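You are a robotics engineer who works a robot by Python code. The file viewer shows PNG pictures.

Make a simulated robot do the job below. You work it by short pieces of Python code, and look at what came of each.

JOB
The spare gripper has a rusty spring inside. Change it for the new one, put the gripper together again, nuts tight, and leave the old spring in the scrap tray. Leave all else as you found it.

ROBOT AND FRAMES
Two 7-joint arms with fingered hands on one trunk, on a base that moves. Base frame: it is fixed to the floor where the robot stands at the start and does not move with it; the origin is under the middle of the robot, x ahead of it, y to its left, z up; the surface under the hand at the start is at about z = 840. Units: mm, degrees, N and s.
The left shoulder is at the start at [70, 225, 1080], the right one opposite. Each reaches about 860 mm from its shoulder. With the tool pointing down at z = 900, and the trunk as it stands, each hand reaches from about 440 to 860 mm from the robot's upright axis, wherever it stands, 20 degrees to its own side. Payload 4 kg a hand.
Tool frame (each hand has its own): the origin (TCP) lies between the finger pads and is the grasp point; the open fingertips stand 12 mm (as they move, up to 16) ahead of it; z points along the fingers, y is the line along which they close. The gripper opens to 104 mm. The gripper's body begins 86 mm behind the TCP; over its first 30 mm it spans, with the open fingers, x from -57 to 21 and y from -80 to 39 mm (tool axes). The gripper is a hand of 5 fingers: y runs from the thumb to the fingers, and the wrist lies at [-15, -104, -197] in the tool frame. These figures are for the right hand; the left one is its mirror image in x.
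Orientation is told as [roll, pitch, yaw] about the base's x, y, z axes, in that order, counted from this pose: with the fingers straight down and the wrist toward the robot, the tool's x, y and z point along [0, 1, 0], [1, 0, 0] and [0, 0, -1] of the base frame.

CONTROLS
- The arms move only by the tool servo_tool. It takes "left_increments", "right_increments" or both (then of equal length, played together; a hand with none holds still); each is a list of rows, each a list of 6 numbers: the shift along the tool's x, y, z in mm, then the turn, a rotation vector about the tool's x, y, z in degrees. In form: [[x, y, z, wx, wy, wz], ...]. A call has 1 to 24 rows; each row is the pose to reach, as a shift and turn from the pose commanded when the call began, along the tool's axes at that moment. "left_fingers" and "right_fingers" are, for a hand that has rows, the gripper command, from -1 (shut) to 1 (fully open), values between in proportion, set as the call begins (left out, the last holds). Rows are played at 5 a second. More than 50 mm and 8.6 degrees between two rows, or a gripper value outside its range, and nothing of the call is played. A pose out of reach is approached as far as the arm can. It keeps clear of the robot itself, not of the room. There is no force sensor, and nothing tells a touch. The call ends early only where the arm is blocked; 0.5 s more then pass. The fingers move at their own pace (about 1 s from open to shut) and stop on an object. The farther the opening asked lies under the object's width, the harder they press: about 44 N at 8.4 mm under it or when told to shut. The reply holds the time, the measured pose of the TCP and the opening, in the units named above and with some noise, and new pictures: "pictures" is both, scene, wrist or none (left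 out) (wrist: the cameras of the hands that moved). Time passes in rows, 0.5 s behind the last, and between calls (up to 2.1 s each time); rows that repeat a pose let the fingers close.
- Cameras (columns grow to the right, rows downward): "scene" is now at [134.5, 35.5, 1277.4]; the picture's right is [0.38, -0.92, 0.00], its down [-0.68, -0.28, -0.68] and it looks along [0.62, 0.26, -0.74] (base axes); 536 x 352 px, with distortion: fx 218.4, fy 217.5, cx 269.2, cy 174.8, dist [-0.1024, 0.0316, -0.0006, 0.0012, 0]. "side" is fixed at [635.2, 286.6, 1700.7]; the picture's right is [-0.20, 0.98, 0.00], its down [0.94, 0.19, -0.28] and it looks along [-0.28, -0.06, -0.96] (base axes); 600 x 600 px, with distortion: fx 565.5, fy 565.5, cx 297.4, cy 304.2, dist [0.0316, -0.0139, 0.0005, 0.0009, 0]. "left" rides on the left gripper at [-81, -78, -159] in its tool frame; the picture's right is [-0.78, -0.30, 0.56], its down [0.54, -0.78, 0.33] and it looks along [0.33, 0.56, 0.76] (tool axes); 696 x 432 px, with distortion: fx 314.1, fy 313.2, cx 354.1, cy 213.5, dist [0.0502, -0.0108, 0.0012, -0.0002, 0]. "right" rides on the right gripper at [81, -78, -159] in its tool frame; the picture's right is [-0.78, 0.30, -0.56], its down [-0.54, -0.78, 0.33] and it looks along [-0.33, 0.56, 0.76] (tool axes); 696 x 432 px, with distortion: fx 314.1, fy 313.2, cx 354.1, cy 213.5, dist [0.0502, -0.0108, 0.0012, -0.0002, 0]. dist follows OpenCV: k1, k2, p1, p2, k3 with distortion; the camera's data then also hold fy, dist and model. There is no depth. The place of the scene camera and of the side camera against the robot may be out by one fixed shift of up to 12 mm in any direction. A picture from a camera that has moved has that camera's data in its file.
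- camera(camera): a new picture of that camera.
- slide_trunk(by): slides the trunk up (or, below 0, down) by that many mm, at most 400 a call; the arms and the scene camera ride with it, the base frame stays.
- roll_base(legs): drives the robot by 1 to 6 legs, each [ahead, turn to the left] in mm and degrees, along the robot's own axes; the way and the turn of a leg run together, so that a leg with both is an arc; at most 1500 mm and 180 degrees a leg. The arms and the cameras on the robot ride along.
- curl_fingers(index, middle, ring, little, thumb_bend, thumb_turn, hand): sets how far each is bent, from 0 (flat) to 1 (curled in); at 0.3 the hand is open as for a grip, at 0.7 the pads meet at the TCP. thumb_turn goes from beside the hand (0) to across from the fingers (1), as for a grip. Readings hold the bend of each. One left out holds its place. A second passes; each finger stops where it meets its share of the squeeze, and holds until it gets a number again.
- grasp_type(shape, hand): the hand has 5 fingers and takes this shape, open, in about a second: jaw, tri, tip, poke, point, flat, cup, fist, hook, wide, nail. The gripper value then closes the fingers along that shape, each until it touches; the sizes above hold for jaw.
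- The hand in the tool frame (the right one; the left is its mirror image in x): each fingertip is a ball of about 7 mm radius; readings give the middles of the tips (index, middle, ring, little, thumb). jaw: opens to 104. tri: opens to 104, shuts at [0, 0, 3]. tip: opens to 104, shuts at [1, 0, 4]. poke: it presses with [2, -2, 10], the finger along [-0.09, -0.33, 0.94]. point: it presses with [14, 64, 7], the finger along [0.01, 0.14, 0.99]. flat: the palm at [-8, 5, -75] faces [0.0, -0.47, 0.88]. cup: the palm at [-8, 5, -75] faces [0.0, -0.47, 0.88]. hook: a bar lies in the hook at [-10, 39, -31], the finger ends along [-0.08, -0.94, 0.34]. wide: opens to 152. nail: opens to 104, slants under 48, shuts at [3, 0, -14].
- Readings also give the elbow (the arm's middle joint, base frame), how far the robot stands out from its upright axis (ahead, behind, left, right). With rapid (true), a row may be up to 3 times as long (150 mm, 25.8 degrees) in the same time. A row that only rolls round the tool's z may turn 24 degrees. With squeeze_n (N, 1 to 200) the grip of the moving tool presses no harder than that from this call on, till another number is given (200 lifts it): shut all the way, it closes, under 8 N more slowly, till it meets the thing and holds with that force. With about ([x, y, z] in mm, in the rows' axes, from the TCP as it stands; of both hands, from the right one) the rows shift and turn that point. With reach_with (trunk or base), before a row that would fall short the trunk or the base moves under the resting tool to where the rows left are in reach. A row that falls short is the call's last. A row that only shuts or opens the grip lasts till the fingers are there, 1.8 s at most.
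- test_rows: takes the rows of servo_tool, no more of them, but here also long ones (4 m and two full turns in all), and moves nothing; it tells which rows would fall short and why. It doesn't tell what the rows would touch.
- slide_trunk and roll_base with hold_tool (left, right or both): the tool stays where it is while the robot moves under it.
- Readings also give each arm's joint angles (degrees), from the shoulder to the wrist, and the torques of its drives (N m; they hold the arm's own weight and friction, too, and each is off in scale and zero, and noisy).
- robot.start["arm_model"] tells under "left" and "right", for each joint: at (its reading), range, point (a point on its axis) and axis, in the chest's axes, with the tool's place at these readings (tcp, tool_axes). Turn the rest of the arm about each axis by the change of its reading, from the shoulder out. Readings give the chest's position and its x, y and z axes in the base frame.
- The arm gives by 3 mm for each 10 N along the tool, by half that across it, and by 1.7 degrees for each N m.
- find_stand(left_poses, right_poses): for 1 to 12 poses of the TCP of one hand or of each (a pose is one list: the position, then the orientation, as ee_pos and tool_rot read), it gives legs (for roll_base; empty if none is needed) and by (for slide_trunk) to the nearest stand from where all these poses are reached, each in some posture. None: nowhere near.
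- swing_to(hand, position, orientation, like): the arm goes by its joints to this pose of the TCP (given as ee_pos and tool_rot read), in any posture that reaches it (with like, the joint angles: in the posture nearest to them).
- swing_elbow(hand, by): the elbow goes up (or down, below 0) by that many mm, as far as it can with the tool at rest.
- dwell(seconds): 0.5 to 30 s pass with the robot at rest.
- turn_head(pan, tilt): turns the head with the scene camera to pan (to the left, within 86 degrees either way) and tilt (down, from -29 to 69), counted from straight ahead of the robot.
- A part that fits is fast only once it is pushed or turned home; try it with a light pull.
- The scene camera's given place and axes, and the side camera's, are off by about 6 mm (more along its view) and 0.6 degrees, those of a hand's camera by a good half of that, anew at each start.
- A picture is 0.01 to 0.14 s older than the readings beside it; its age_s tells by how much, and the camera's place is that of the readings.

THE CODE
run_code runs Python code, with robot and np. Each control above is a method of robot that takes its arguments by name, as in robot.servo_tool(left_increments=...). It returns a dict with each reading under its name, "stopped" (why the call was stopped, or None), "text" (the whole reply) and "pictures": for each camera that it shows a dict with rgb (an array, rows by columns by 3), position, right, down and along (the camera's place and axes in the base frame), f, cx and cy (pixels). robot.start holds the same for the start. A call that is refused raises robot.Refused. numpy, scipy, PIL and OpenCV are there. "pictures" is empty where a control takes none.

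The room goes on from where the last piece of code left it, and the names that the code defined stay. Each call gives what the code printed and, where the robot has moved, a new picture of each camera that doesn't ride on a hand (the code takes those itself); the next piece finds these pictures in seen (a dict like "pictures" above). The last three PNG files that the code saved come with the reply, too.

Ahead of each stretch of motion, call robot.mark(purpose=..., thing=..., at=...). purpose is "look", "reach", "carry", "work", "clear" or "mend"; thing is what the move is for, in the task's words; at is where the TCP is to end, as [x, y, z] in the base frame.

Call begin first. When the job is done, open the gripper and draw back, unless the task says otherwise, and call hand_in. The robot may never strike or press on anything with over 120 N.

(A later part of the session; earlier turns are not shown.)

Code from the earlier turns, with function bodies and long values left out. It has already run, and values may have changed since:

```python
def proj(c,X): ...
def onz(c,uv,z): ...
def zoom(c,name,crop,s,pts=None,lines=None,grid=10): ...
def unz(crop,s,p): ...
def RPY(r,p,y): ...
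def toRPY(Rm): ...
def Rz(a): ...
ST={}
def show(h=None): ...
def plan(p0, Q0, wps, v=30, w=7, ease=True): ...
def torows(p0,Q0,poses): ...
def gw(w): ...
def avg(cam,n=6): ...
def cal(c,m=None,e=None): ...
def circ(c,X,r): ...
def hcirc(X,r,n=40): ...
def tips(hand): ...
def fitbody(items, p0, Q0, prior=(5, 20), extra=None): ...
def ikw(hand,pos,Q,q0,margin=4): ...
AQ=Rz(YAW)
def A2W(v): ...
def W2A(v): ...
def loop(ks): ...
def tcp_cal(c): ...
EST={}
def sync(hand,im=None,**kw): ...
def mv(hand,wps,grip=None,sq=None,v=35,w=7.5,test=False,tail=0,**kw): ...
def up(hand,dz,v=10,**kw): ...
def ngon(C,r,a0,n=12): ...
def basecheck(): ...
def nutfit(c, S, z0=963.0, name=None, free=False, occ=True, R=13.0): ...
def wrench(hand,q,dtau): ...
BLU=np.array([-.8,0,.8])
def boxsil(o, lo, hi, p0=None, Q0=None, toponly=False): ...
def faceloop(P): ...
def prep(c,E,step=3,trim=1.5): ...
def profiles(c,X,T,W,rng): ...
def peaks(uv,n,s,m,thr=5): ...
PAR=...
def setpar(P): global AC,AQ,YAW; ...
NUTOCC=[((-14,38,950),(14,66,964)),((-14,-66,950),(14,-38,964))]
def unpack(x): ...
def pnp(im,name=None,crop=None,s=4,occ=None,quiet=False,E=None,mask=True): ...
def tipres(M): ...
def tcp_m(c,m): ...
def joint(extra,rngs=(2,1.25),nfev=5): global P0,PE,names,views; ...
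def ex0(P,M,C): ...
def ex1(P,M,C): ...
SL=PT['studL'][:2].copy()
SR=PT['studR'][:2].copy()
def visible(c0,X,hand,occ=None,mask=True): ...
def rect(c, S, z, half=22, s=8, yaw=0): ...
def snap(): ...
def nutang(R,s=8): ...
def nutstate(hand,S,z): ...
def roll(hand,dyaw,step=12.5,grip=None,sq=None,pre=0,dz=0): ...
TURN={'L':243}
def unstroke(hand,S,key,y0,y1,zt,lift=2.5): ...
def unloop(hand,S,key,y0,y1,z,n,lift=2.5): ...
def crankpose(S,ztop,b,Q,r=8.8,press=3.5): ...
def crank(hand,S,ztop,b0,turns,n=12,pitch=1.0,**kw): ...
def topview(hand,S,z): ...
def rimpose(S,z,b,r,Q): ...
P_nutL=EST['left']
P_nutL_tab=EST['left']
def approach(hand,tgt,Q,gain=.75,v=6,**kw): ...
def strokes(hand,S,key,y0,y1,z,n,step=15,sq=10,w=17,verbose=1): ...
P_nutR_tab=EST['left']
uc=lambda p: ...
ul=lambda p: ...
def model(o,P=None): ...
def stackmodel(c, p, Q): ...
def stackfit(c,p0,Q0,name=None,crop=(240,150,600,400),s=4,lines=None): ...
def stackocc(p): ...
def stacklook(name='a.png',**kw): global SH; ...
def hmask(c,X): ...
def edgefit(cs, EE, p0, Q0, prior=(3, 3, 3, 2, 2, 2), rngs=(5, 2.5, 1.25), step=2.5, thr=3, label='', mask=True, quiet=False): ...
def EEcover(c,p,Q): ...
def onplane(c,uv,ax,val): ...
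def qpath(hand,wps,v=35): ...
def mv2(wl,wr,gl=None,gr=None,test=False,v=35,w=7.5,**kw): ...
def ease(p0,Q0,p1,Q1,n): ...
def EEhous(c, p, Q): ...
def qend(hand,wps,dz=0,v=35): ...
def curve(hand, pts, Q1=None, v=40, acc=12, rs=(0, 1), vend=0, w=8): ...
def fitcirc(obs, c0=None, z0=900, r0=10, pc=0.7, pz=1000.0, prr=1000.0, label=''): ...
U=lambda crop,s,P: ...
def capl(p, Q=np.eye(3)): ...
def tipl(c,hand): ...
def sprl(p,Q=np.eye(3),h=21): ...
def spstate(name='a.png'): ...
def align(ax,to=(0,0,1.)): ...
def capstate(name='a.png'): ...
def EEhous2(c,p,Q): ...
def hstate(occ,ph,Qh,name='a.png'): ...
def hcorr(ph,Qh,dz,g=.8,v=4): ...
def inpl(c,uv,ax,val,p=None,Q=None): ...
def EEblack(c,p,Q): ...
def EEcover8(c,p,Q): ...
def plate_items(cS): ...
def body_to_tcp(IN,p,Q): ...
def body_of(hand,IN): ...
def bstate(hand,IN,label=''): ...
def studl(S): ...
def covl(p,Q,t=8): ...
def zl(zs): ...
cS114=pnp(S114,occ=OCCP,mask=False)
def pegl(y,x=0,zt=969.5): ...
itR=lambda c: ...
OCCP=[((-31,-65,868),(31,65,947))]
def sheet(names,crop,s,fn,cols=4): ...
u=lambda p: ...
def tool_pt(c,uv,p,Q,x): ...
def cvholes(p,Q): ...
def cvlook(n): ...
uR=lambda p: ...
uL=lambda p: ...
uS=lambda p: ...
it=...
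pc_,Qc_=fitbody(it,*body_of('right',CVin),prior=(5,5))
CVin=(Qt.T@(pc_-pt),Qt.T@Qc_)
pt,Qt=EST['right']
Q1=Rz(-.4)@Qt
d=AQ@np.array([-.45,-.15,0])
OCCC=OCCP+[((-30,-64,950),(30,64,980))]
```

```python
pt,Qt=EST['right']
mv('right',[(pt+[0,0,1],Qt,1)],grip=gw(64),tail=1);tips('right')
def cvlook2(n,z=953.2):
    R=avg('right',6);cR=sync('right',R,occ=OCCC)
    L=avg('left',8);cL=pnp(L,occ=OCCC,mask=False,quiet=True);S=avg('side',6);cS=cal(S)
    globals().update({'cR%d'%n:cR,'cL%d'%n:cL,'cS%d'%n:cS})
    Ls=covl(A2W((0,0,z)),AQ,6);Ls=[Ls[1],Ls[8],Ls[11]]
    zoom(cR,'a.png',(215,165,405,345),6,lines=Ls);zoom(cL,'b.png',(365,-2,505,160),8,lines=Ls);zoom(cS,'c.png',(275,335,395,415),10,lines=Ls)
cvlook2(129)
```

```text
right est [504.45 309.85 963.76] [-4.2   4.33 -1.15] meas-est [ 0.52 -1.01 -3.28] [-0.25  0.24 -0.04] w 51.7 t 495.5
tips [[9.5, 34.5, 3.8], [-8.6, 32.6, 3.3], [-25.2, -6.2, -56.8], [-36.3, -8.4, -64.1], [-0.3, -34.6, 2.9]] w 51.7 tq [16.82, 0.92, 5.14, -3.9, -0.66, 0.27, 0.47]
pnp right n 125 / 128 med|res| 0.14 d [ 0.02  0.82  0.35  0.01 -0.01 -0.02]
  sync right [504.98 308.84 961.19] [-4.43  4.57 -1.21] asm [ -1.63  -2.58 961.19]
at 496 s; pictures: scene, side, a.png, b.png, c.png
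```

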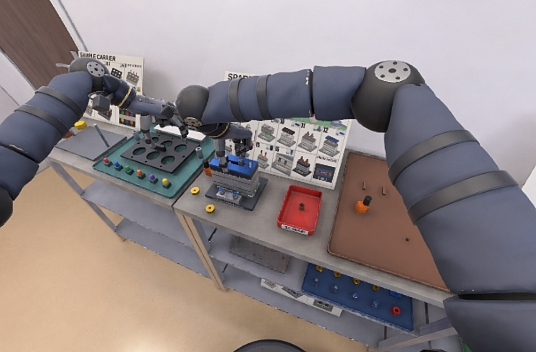

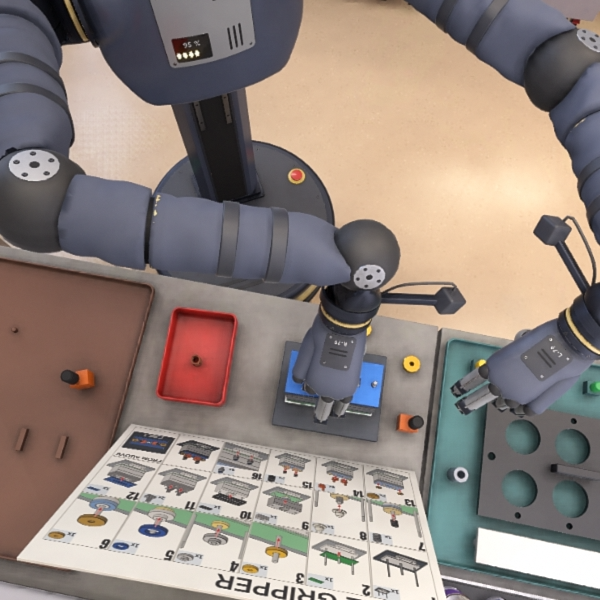

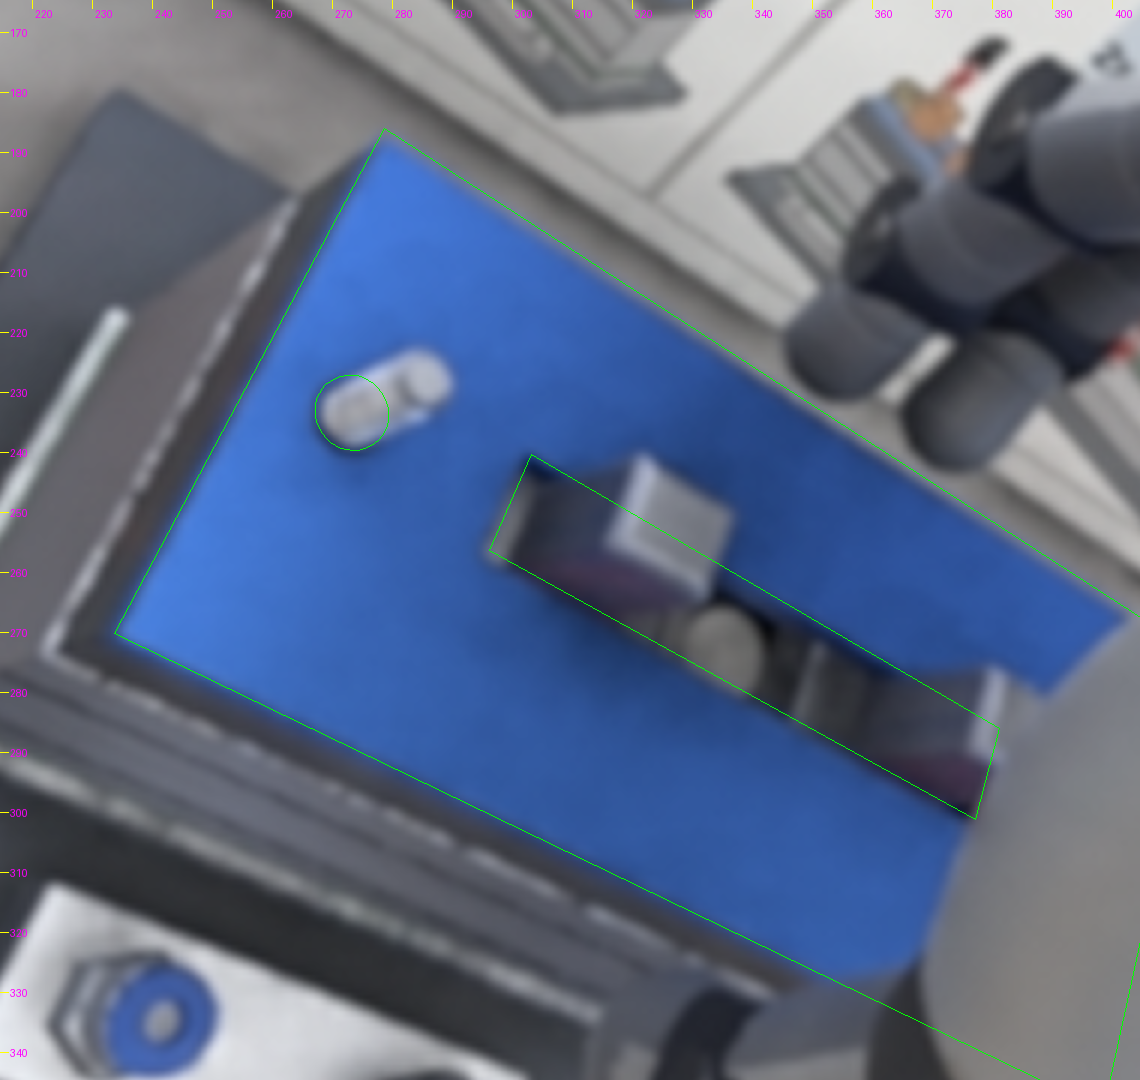

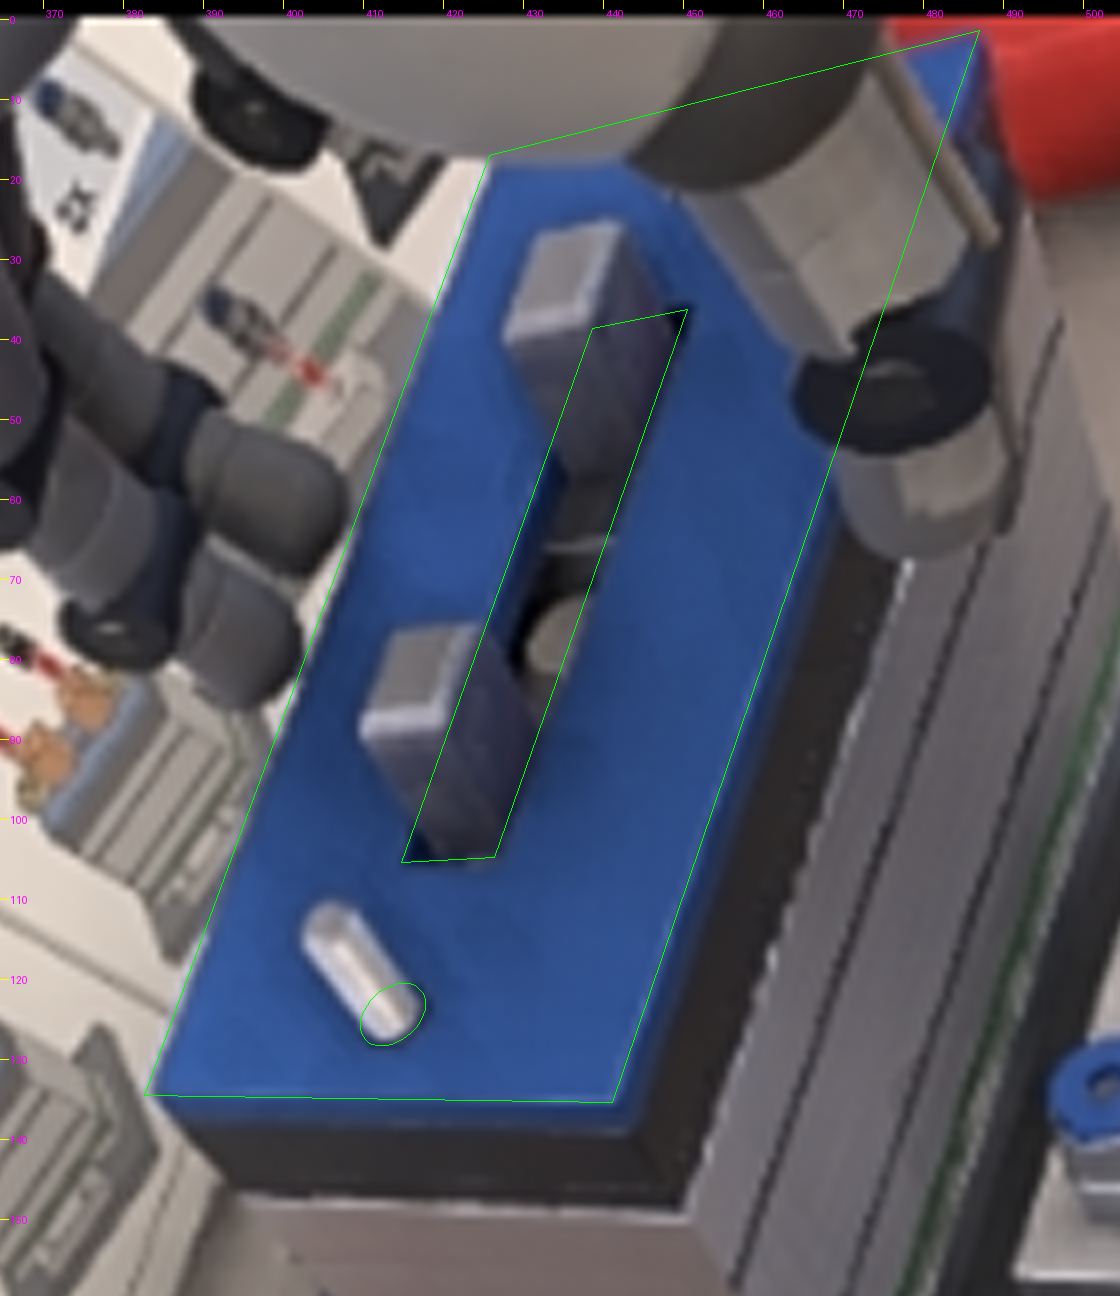

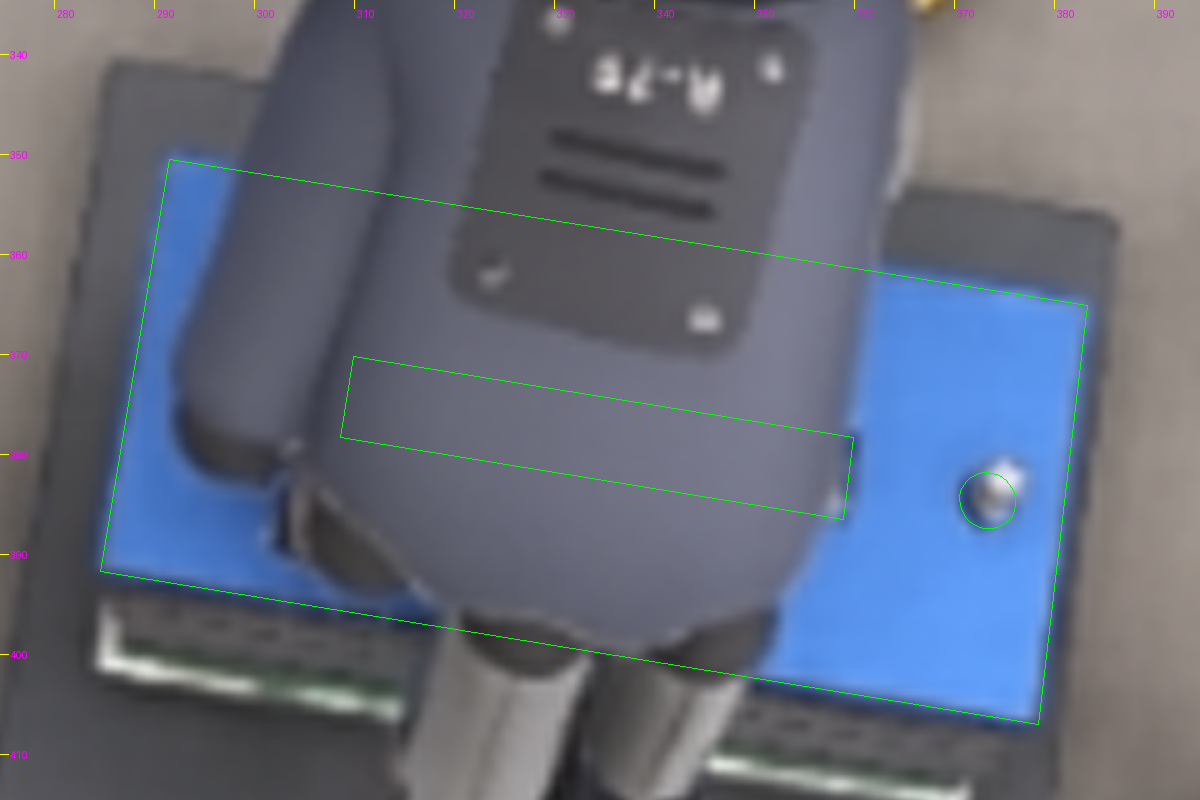

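```python
show()
p_,Q_=edgefit([cL129,cR129],EEcover,A2W((0,0,953.3)),AQ,label='cover')
p_,Q_=edgefit([cL129],EEcover,A2W((0,0,953.3)),AQ,prior=(.4,.4,2,1,1,.5),label='cover L only',mask=False)
print(NUTOCC,TURN,P_nutL,P_nutL_tab,P_nutR_tab)
```

```text
left pos [476.2, 496.9, 999.7] rot [0.1, -0.1, -42.8] w 70.5 tri q [84.2, 33.0, -65.2, 57.5, 102.3, -81.3, -49.9]
right pos [504.8, 309.7, 960.3] rot [-4.4, 4.4, -1.1] w 51.7 tri q [105.3, 1.7, -107.3, 75.3, -101.8, 88.8, -77.9]
t 495.5 stopped None
cover p [506.17 311.35 952.73] asm [ -0.34  -0.12 952.73] rot [ 0.09 -0.34  0.01] n 142 res 0.12 sd [0.21 0.11 0.37 0.36 0.29 0.23]
cover L only p [506.76 312.16 951.76] asm [  0.27   0.67 951.76] rot [-0.56 -0.9  -0.48] n 100 res 0.12 sd [0.3  0.3  0.46 0.38 0.31 0.26]
[((-14, 38, 950), (14, 66, 964)), ((-14, -66, 950), (14, -38, 964))] {'L': 1561, 'R': np.int64(1450)} (array([505.64, 363.83, 973.71]), array([[-0.79,  0.61,  0.01],
       [ 0.61,  0.79, -0.  ],
       [-0.01,  0.01, -1.  ]])) (array([445.16, 427.52, 855.38]), array([[-0.5 ,  0.86, -0.  ],
       [ 0.86,  0.5 ,  0.  ],
       [ 0.  , -0.  , -1.  ]])) (array([403.75, 345.76, 853.17]), array([[-0.71,  0.71, -0.  ],
       [ 0.71,  0.71, -0.  ],
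       [ 0.  , -0.01, -1.  ]]))
at 496 s; pictures: none, as the robot has not moved
```

```python
STACK=True;OCCC=[]
pt,Qt=EST['right']
PHR=np.array([564.,-58,925]);QHR=RPY(0,0,20)
wpR=curve('right',[pt+[0,-2,25],(508,270,1005),(530,100,990),(558,-35,950),PHR],QHR,v=45,acc=12,rs=(.05,1))
print(np.array([w[0] for w in wpR]).round().tolist());print(qend('right',wpR));mv('right',wpR,test=True)
# nuts from the left camera and the side camera
cS129=pnp(avg('side',8),occ=[((-130,-90,900),(50,25,1200))],mask=False)
cL129=pnp(avg('left',8),mask=False)
for nm,S in(('left nut',(443,425.5)),('right nut',(404,346))):
    S=np.array(S,float)
    for k in range(2):
        R=rect(cL129,S,854.6);cst,a,co=nutang(R);S=S+co[1:3]
    print(nm,S,'ang',a,'R',co[0],cst);globals()['N_'+nm[0]]=S
    zoom(cL129,{'l':'a.png','r':'b.png'}[nm[0]],(*(proj(cL129,[(*S,854)])[0]-30),*(proj(cL129,[(*S,854)])[0]+30)),10,lines=[hcirc((*S,854.6),13),hcirc((*S,854.6),3.3)])
zoom(cS114,'c.png',(345,310,430,380),12,lines=[hcirc((*S,854.6),r) for S in(N_l,N_r) for r in(13,3.3)])
```

```text
[[505.0, 308.0, 973.0], [505.0, 300.0, 994.0], [508.0, 267.0, 1005.0], [513.0, 223.0, 1003.0], [519.0, 178.0, 1000.0], [525.0, 135.0, 995.0], [532.0, 91.0, 989.0], [540.0, 48.0, 980.0], [548.0, 8.0, 969.0], [555.0, -22.0, 957.0], [560.0, -42.0, 944.0], [563.0, -53.0, 932.0], [564.0, -58.0, 925.0]]
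(array([ 113.,   80., -119.,  131., -126.,   66., -111.]), array([0.]))
13 every row is in reach
right fingertips at the last pose, as now bent (base frame): [[599.0, -34.0, 920.0], [606.0, -51.0, 920.0], [567.0, -81.0, 979.0], [570.0, -94.0, 985.0], [527.0, -70.0, 920.0]]
pnp side n 89 / 90 med|res| 0.14 d [-0.06 -0.08 -0.31  0.    0.    0.  ]
pnp left n 211 / 257 med|res| 0.17 d [-0.65 -0.86  0.73 -0.01  0.06 -0.01]
left nut [443.3 426.1] ang 5.0 R 12.82333471552129 0.7417596056567458
right nut [403.7  345.17] ang 1.0 R 12.784744456769996 0.7400764880979316
at 496 s; pictures: scene, side, a.png, b.png, c.png
```

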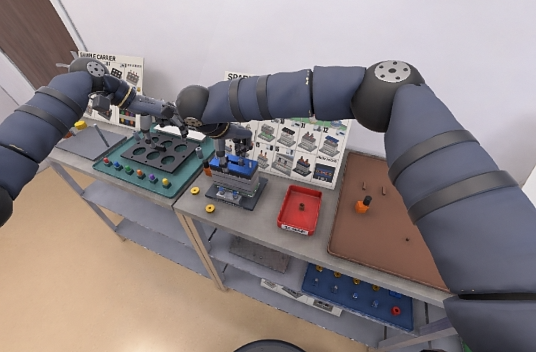

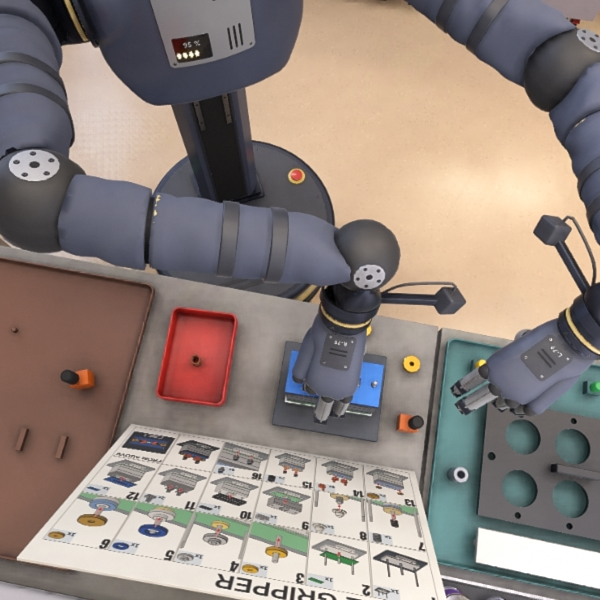

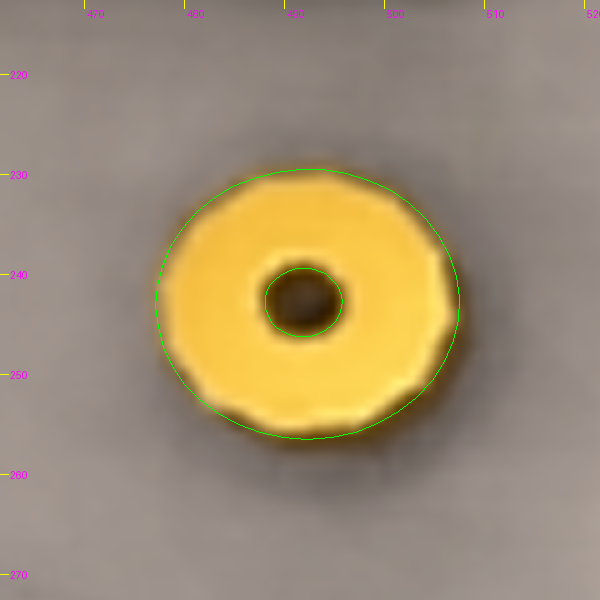

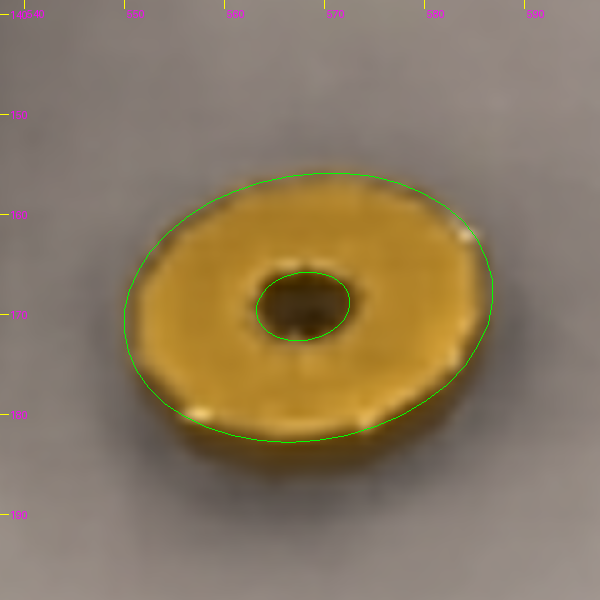

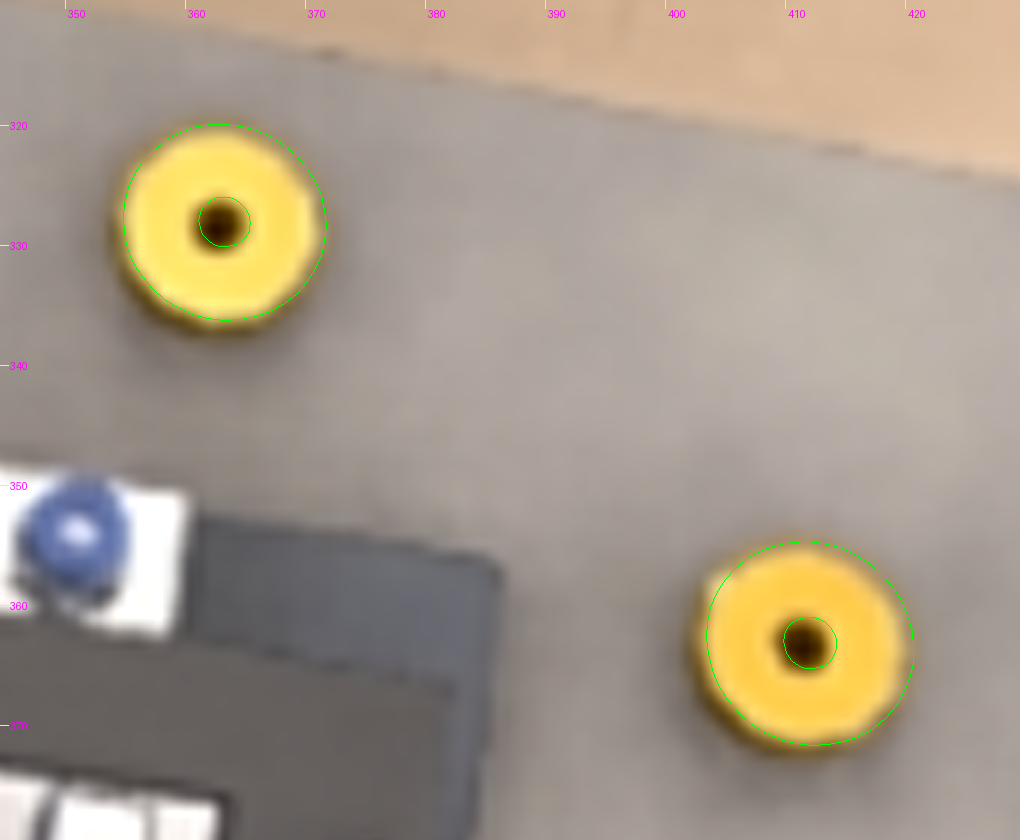

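```python
robot.mark(purpose='clear',thing='blue cover',at=[564,-58,925])
mv('right',wpR,grip=gw(45))
cL130=sync('left',mask=False)
def chain(hand,wps):
    p0,Q0=EST[hand];q=np.array(ST[hand+'_joint angles'],float)
    for w in wps:
        for p,Q in plan(p0,Q0,[w],30,7.5):
            r=ikw(hand,p,Q,q);q=np.array(r[0] if isinstance(r,tuple) else r)
        p0,Q0=np.array(w[0],float),w[1];print(np.round(p0),toRPY(Q0).round(),q.round())
    r=robot.test_rows(**{hand+'_increments':torows(*EST[hand],[(np.array(w[0],float),w[1]) for w in wps])});print(r['text'])
chain('left',[((443.5,426,880),RPY(0,0,20)),((443.5,426,855),RPY(0,0,20)),((470,400,990),RPY(0,0,40)),((*SL,970),RPY(0,0,52)),((*SL,968),RPY(0,0,-23)),((*SL,968),RPY(0,0,52)),((440,350,990),RPY(0,0,45)),((404,345,855),RPY(0,0,46)),((440,300,990),RPY(0,0,30)),((*SR,970),RPY(0,0,27)),((*SR,968),RPY(0,0,-47))])
print(robot.start['arm_model']['left']['range'])
```

```text
right est [564. -58. 925.] [ 0.  0. 20.] meas-est [ 1.84 -0.6  -0.5 ] [ 0.1  -0.03  0.12] w 45.2 t 499.4
pnp left n 249 / 257 med|res| 0.16 d [-0.48 -0.9   0.63 -0.02  0.09  0.01]
  sync left [ 475.25  496.45 1000.48] [  0.05   0.09 -42.79] asm [ -24.7   185.96 1000.48]
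[444. 426. 880.] [ 0.  0. 20.] [ 70.  42. -75. 102.  47. -70.  52.]
[444. 426. 855.] [ 0.  0. 20.] [ 67.  42. -76. 101.  45. -67.  52.]
[470. 400. 990.] [ 0.  0. 40.] [ 81.  30. -71.  98.  49. -95.  70.]
[505. 363. 970.] [ 0.  0. 52.] [  81.   19.  -74.   89.   43. -101.   82.]
[505. 363. 968.] [  0.   0. -23.] [ 77.  30. -66.  84.  78. -69.  -3.]
[505. 363. 968.] [ 0.  0. 52.] [  80.   18.  -72.   89.   42. -102.   81.]
[440. 350. 990.] [ 0.  0. 45.] [  79.   27.  -69.  107.   46. -106.   81.]
[404. 345. 855.] [ 0.  0. 46.] [ 65.  32. -78. 113.  33. -98.  90.]
[440. 300. 990.] [ 0.  0. 30.] [  79.   25.  -70.  111.   49. -101.   74.]
[508. 259. 970.] [ 0.  0. 27.] [ 80.  14. -74.  95.  46. -93.  71.]
[508. 259. 968.] [  0.   0. -47.] [ 77.  19. -65.  81.  86. -73. -20.]
every row is in reach
left fingertips at the last pose, as now bent (base frame): [[529.0, 224.0, 963.0], [542.0, 236.0, 963.0], [521.0, 283.0, 1023.0], [528.0, 291.0, 1029.0], [479.0, 293.0, 964.0]]
[[-66.0, 170.0], [-23.0, 147.0], [-147.0, 147.0], [2.0, 144.0], [-164.0, 164.0], [-115.0, 115.0], [-172.0, 172.0]]
at 499 s; pictures: scene, side
```

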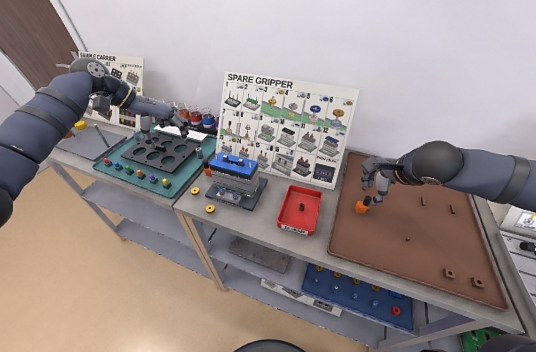

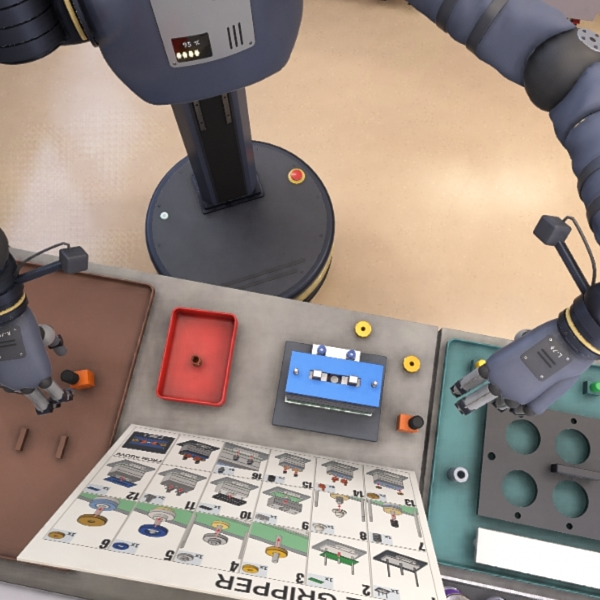

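```python
STACK=False;OCCB=[((-31,-65,868),(31,65,954))]
L130=avg('left',10);cL130=sync('left',L130,occ=OCCB,mask=False);S130=avg('side',10);cS130=pnp(S130,occ=OCCB,mask=False)
def EEtop(c,p,Q):
    W=lambda v:p+Q@np.array(v,float);return [(*e,BLU) for e in boxsil(c['position'],(-27.9,-62,-.95),(27.9,62,0),p,Q)]
p_,Q_=edgefit([cL130,cS130],EEtop,A2W((0,0,953.3)),AQ,label='cover L+S',mask=False)
p_,Q_=edgefit([cL130,cS130,cR129],EEtop,A2W((0,0,953.3)),AQ,label='cover L+S+R',mask=False)
zoom(cL130,'a.png',(365,-2,505,160),8,lines=[A2W([(28,62,z),(-28,62,z),(-28,-62,z)]) for z in(953.3,947,930.8)])
```

```text
pnp left n 141 / 148 med|res| 0.12 d [-0.68 -1.21 -0.12 -0.02  0.02 -0.01]
  sync left [475.24 496.11 999.86] [  0.1    0.04 -42.8 ] asm [-24.73 185.62 999.86]
pnp side n 145 / 168 med|res| 0.12 d [-0.07 -0.02 -0.41 -0.    0.    0.  ]
cover L+S p [506.11 311.27 953.01] asm [ -0.41  -0.19 953.01] rot [-0.02 -0.3  -0.13] n 285 res 0.09 sd [0.07 0.1  0.11 0.11 0.2  0.09]
cover L+S+R p [506.07 311.31 952.98] asm [ -0.45  -0.15 952.98] rot [-0.07 -0.08 -0.11] n 385 res 0.1 sd [0.05 0.07 0.11 0.11 0.18 0.07]
at 499 s; pictures: a.png
```

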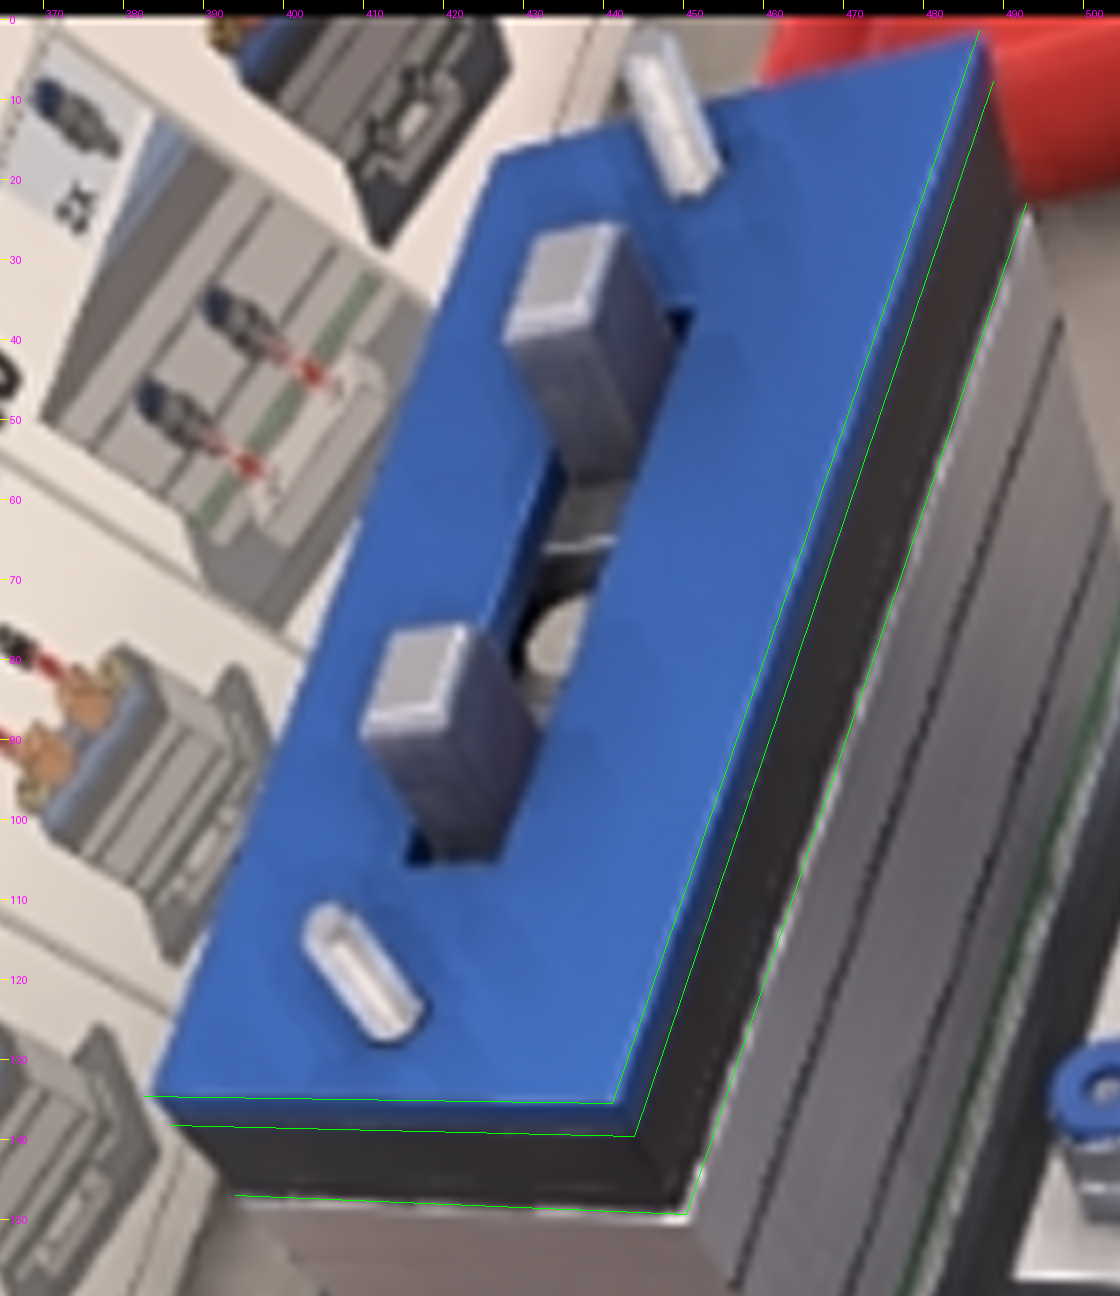

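```python
PAR.update(bt=953.0,bb=952.05,box=-.43,boy=-.17,boa=-.12);setpar(PAR);STACK=True
NL=np.array([443.6,425.8]);robot.mark(purpose='reach',thing='left nut',at=[443.6,425.8,855.3])
wp=curve('left',[(455,450,950),(*NL+[1,2],900),(*NL,872)],RPY(0,0,20),v=30,acc=10,rs=(0,.9))
print(len(wp));mv('left',wp,grip=gw(36),sq=10)
L131=avg('left',8);cL131=sync('left',L131)
def nutxy(c,S,z):
    S=np.array(S,float)
    for k in range(3):
        R=rect(c,S,z);cst,a,co=nutang(R);S=S+co[1:3]
    print('  nut at',S,'ang',a,'R',co[0].round(2),'cost',round(cst,2));return S
N1=nutxy(cL131,NL,855)
pt,Qt=EST['left'];tp=[pt+Qt@np.array(t) for t in ST['left_fingertips']];tips('left')
zoom(cL131,'a.png',(270,170,470,370),5,lines=[hcirc((*N1,855),13),hcirc((*N1,855),3.3)]+[circ(cL131,tp[i],7) for i in(0,1,4)])
for z in(853,855,857): print(z,onz(cL131,proj(cL131,[(*N1,855)])[0],z),onz(cL129,proj(cL129,[(*N_l,854.6)])[0],z))
```

```text
12
left est [443.6 425.8 872. ] [-0.  0. 20.] meas-est [ 0.19  1.78 -0.38] [ 0.12  0.16 -0.03] w 36.0 t 502.2
pnp left n 146 / 161 med|res| 0.3 d [-1.1   0.82 -0.56 -0.03 -0.09  0.03]
  sync left [443.36 427.92 871.1 ] [ 0.06  0.09 20.  ] asm [-58.99 118.6  871.1 ]
  nut at [443.4  424.77] ang 9.0 R 12.76 cost 0.46
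tips [[-9.0, 24.5, 4.2], [8.3, 25.1, 4.7], [25.4, -6.4, -55.3], [35.9, -8.1, -62.2], [0.3, -26.4, 3.4]] w 36.0 tq [14.16, 2.58, 8.72, 2.62, -0.61, 0.61, 0.13]
853 [443.91 425.96 853.  ] [443.75 425.78 853.  ]
855 [443.4  424.77 855.  ] [443.19 426.18 855.  ]
857 [442.89 423.58 857.  ] [442.64 426.58 857.  ]
at 502 s; pictures: scene, side, a.png
```

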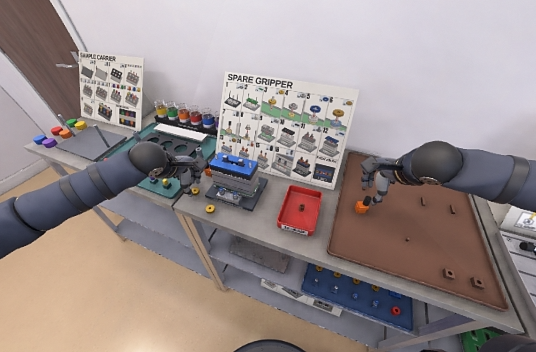

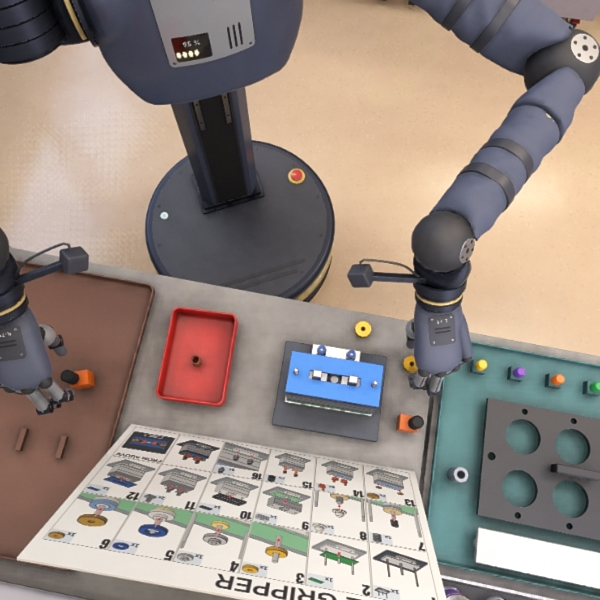

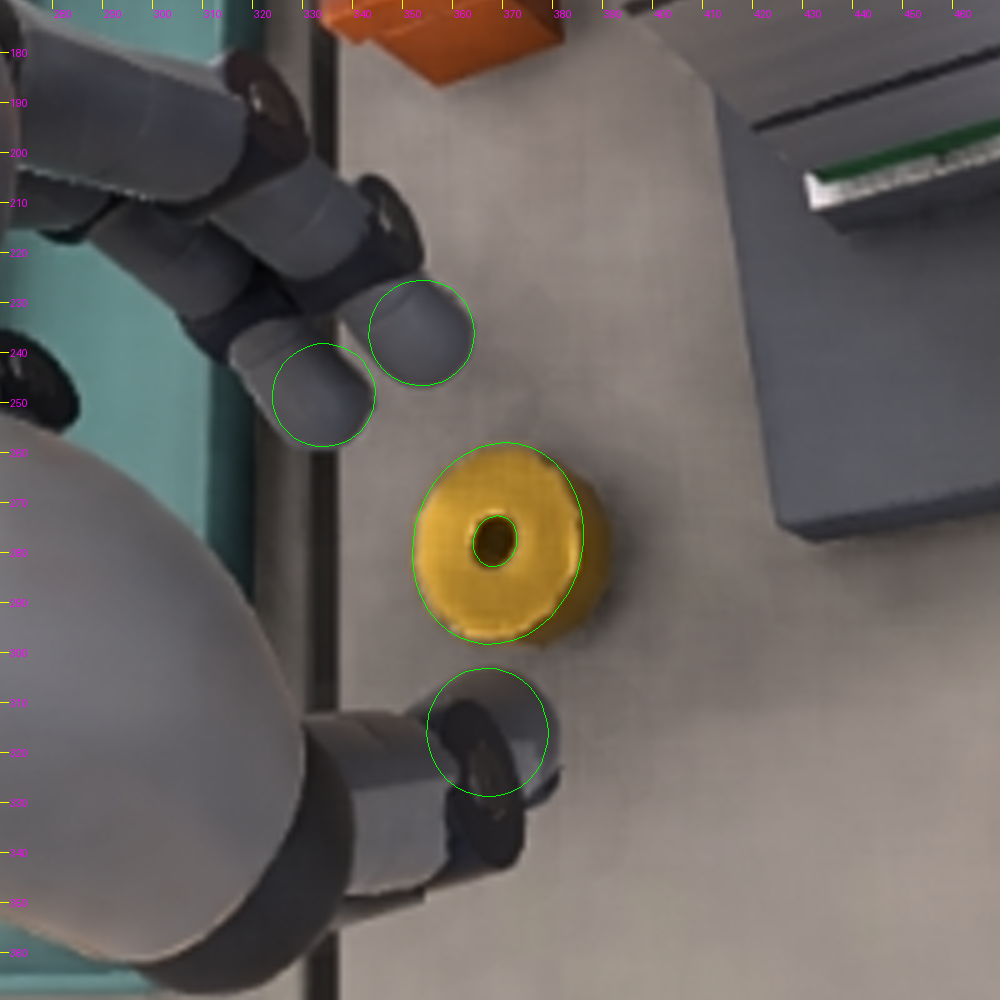

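```python
approach('left',(443.8,425.8,854.0),RPY(0,0,23),gain=.85,v=6)
L132=avg('left',6);cL132=sync('left',L132);N1=nutxy(cL132,NL,853.2);print('tcp-nut',EST['left'][0]-[*N1,853.2])
zoom(cL132,'a.png',(270,170,470,370),4)
```

```text
left est [443.73 426.12 854.  ] [-0.  0. 23.] meas-est [-1.99 -0.45  1.39] [0.1  0.19 0.11] w 36.0 t 503.2
pnp left n 113 / 142 med|res| 0.15 d [-0.59  0.77  0.19  0.02  0.    0.  ]
  sync left [441.78 426.46 854.92] [ 0.12  0.18 23.11] asm [-60.63 117.2  854.92]
  nut at [443.98 426.08] ang 7.5 R 12.97 cost 0.44
tcp-nut [-2.21  0.38  1.72]
at 503 s; pictures: scene, side, a.png
```

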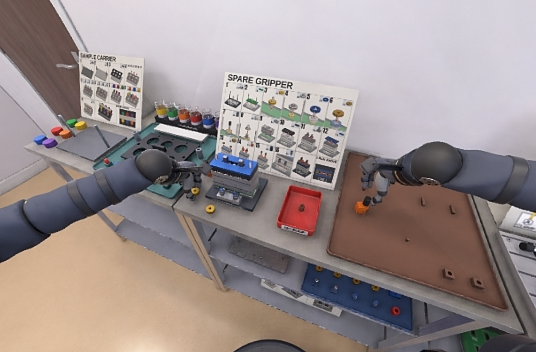

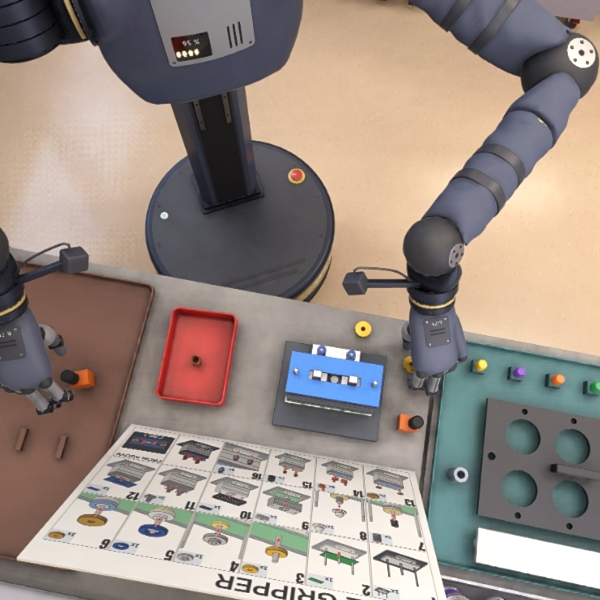

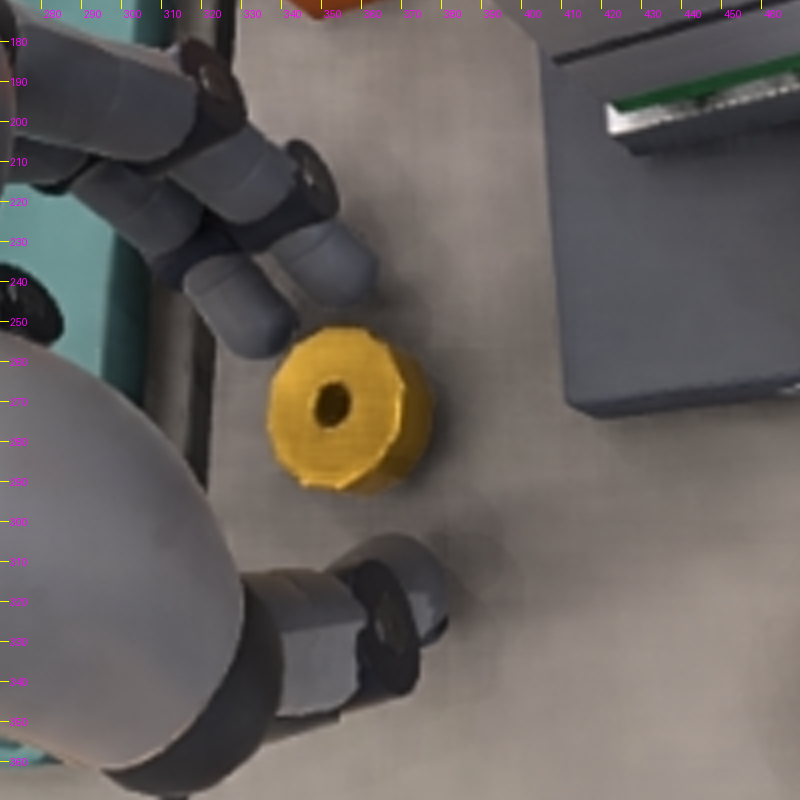

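```python
pt,Qt=EST['left']
mv('left',[(pt+[.9,-.5,-.6],Qt,3)],grip=gw(17),sq=10,tail=3);tips('left')
L133=avg('left',6);cL133=sync('left',L133);N1=nutxy(cL133,NL,853.2);pt,Qt=EST['left'];NUTin=Qt.T@(np.r_[N1,853.2]-pt);print('nut in tool',NUTin)
QN=RPY(0,0,50);pN=np.r_[SL,989]-QN@NUTin
robot.mark(purpose='carry',thing='left nut onto its stud',at=[float(SL[0]),float(SL[1]),971])
wp=curve('left',[pt+[1,0,30],(455,420,950),(480,395,997),pN+[-4,5,7],pN],QN,v=30,acc=8,rs=(.2,.95))
print(np.array([w[0] for w in wp]).round().tolist());mv('left',wp,test=True)
zoom(cL133,'a.png',(270,170,470,370),4)
```

```text
left est [442.68 425.96 854.32] [ 0.12  0.18 23.11] meas-est [ 0.71 -0.59 -0.59] [-0.02  0.05 -0.07] w 21.6 t 504.5
tips [[-9.0, 15.7, 3.7], [9.3, 16.7, 3.3], [25.3, -7.8, -59.2], [36.1, -7.5, -65.6], [-0.5, -15.8, 2.1]] w 21.6 tq [14.23, 1.56, 9.0, 2.08, -0.67, 0.65, 0.18]
pnp left n 113 / 141 med|res| 0.15 d [-0.95  1.19 -0.14  0.02  0.01  0.01]
  sync left [443.1  426.1  853.93] [ 0.12  0.23 23.06] asm [-59.33 116.79 853.93]
  nut at [442.86 425.96] ang 9.0 R 12.94 cost 0.75
nut in tool [-0.04 -0.26  0.73]
[[443.0, 426.0, 861.0], [444.0, 426.0, 876.0], [445.0, 426.0, 898.0], [449.0, 424.0, 925.0], [455.0, 420.0, 951.0], [464.0, 412.0, 976.0], [475.0, 400.0, 995.0], [488.0, 385.0, 997.0], [497.0, 373.0, 997.0], [503.0, 366.0, 994.0], [505.0, 364.0, 990.0]]
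11 every row is in reach
left fingertips at the last pose, as now bent (base frame): [[522.0, 369.0, 986.0], [508.0, 381.0, 987.0], [481.0, 374.0, 1049.0], [472.0, 380.0, 1055.0], [494.0, 350.0, 988.0]]
at 504 s; pictures: scene, side, a.png
```

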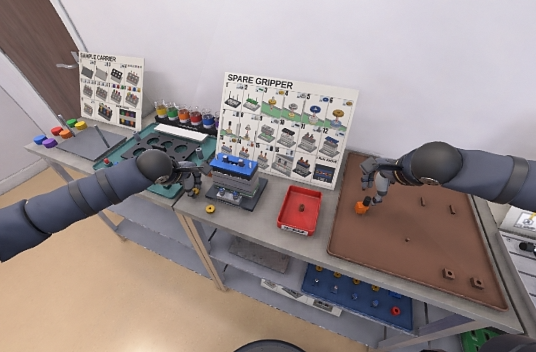

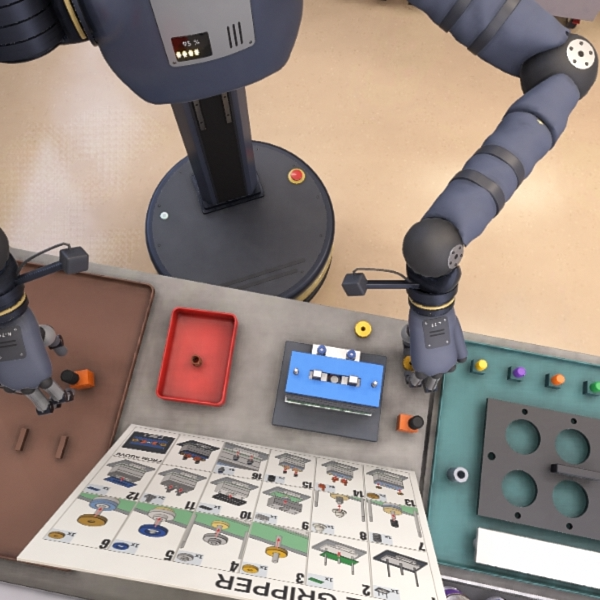

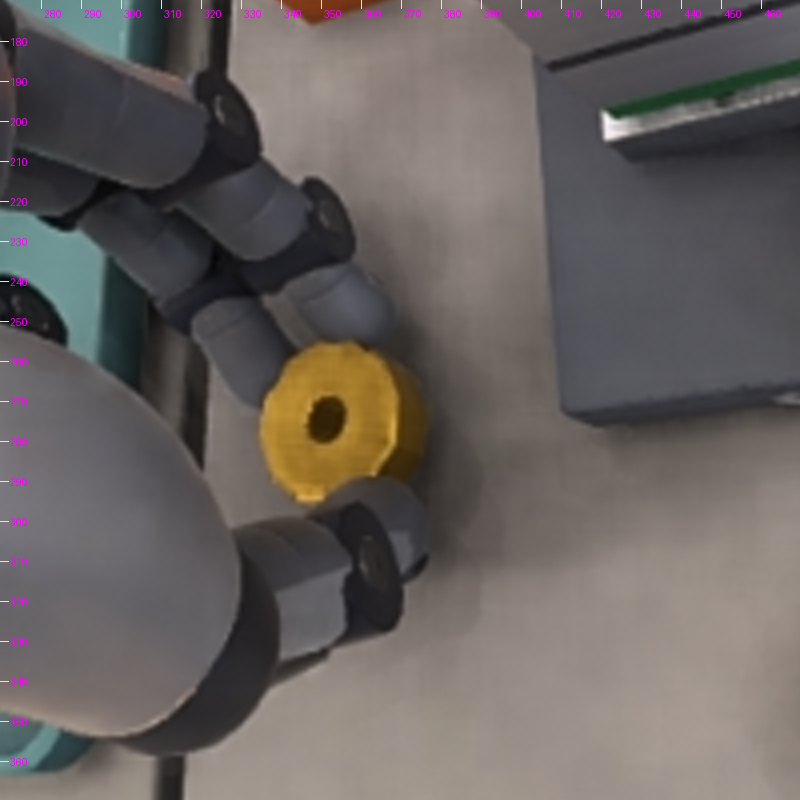

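```python
pN=np.r_[SL,986]-QN@NUTin
wp=curve('left',[pt+[1,0,30],(455,420,950),(480,395,995),pN+[-4,5,7],pN],QN,v=30,acc=8,rs=(.2,.95))
mv('left',wp);tips('left')
def nutlook(n,S,name='a.png'):
    im=avg('left',8);c=sync('left',im,occ=NUTOCC if False else None);pt,Qt=EST['left'];N=pt+Qt@NUTin
    N2=nutxy(c,N[:2],N[2]);print('  nut pred-stud',N-[*S,0],'seen-stud',N2-S);globals()['cL%d'%n]=c
    zoom(c,name,(300,215,420,335),8,lines=[hcirc(N,13),hcirc(N,3.3),hcirc(N-[0,0,12],13)],pts=[(*S,968.9)]);return N,N2
N,N2=nutlook(134,SL)
S134=avg('side',8);zoom(cal(S134),'b.png',(345,355,405,410),14,lines=[hcirc(N,13),hcirc(N,3.3)])
C134=avg('scene',8);zoom(cal(C134),'c.png',(195,130,245,175),18,lines=[hcirc(N,13),hcirc(N-[0,0,12],13)])
```

```text
left est [504.81 363.73 986.73] [ 0. -0. 50.] meas-est [-0.99 -0.93  0.43] [-0.01 -0.18 -0.15] w 19.7 t 507.0
tips [[-9.0, 15.7, 3.7], [8.6, 16.8, 4.5], [25.1, -4.2, -66.5], [37.5, -5.2, -69.8], [0.5, -18.3, 2.8]] w 19.7 tq [16.61, 0.48, 8.53, 1.55, -0.91, 0.34, 0.24]
pnp left n 215 / 255 med|res| 0.1 d [-1.2   0.81  0.55  0.01 -0.02  0.03]
  sync left [503.02 362.81 987.3 ] [-0.02 -0.2  49.89] asm [ -1.68  51.42 987.3 ]
  nut at [502.49 362.1 ] ang 5.0 R 12.8 cost 1.05
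  nut pred-stud [ -1.79  -0.91 986.56] seen-stud [-2.19 -1.4 ]
at 507 s; pictures: scene, side, a.png, b.png, c.png
```

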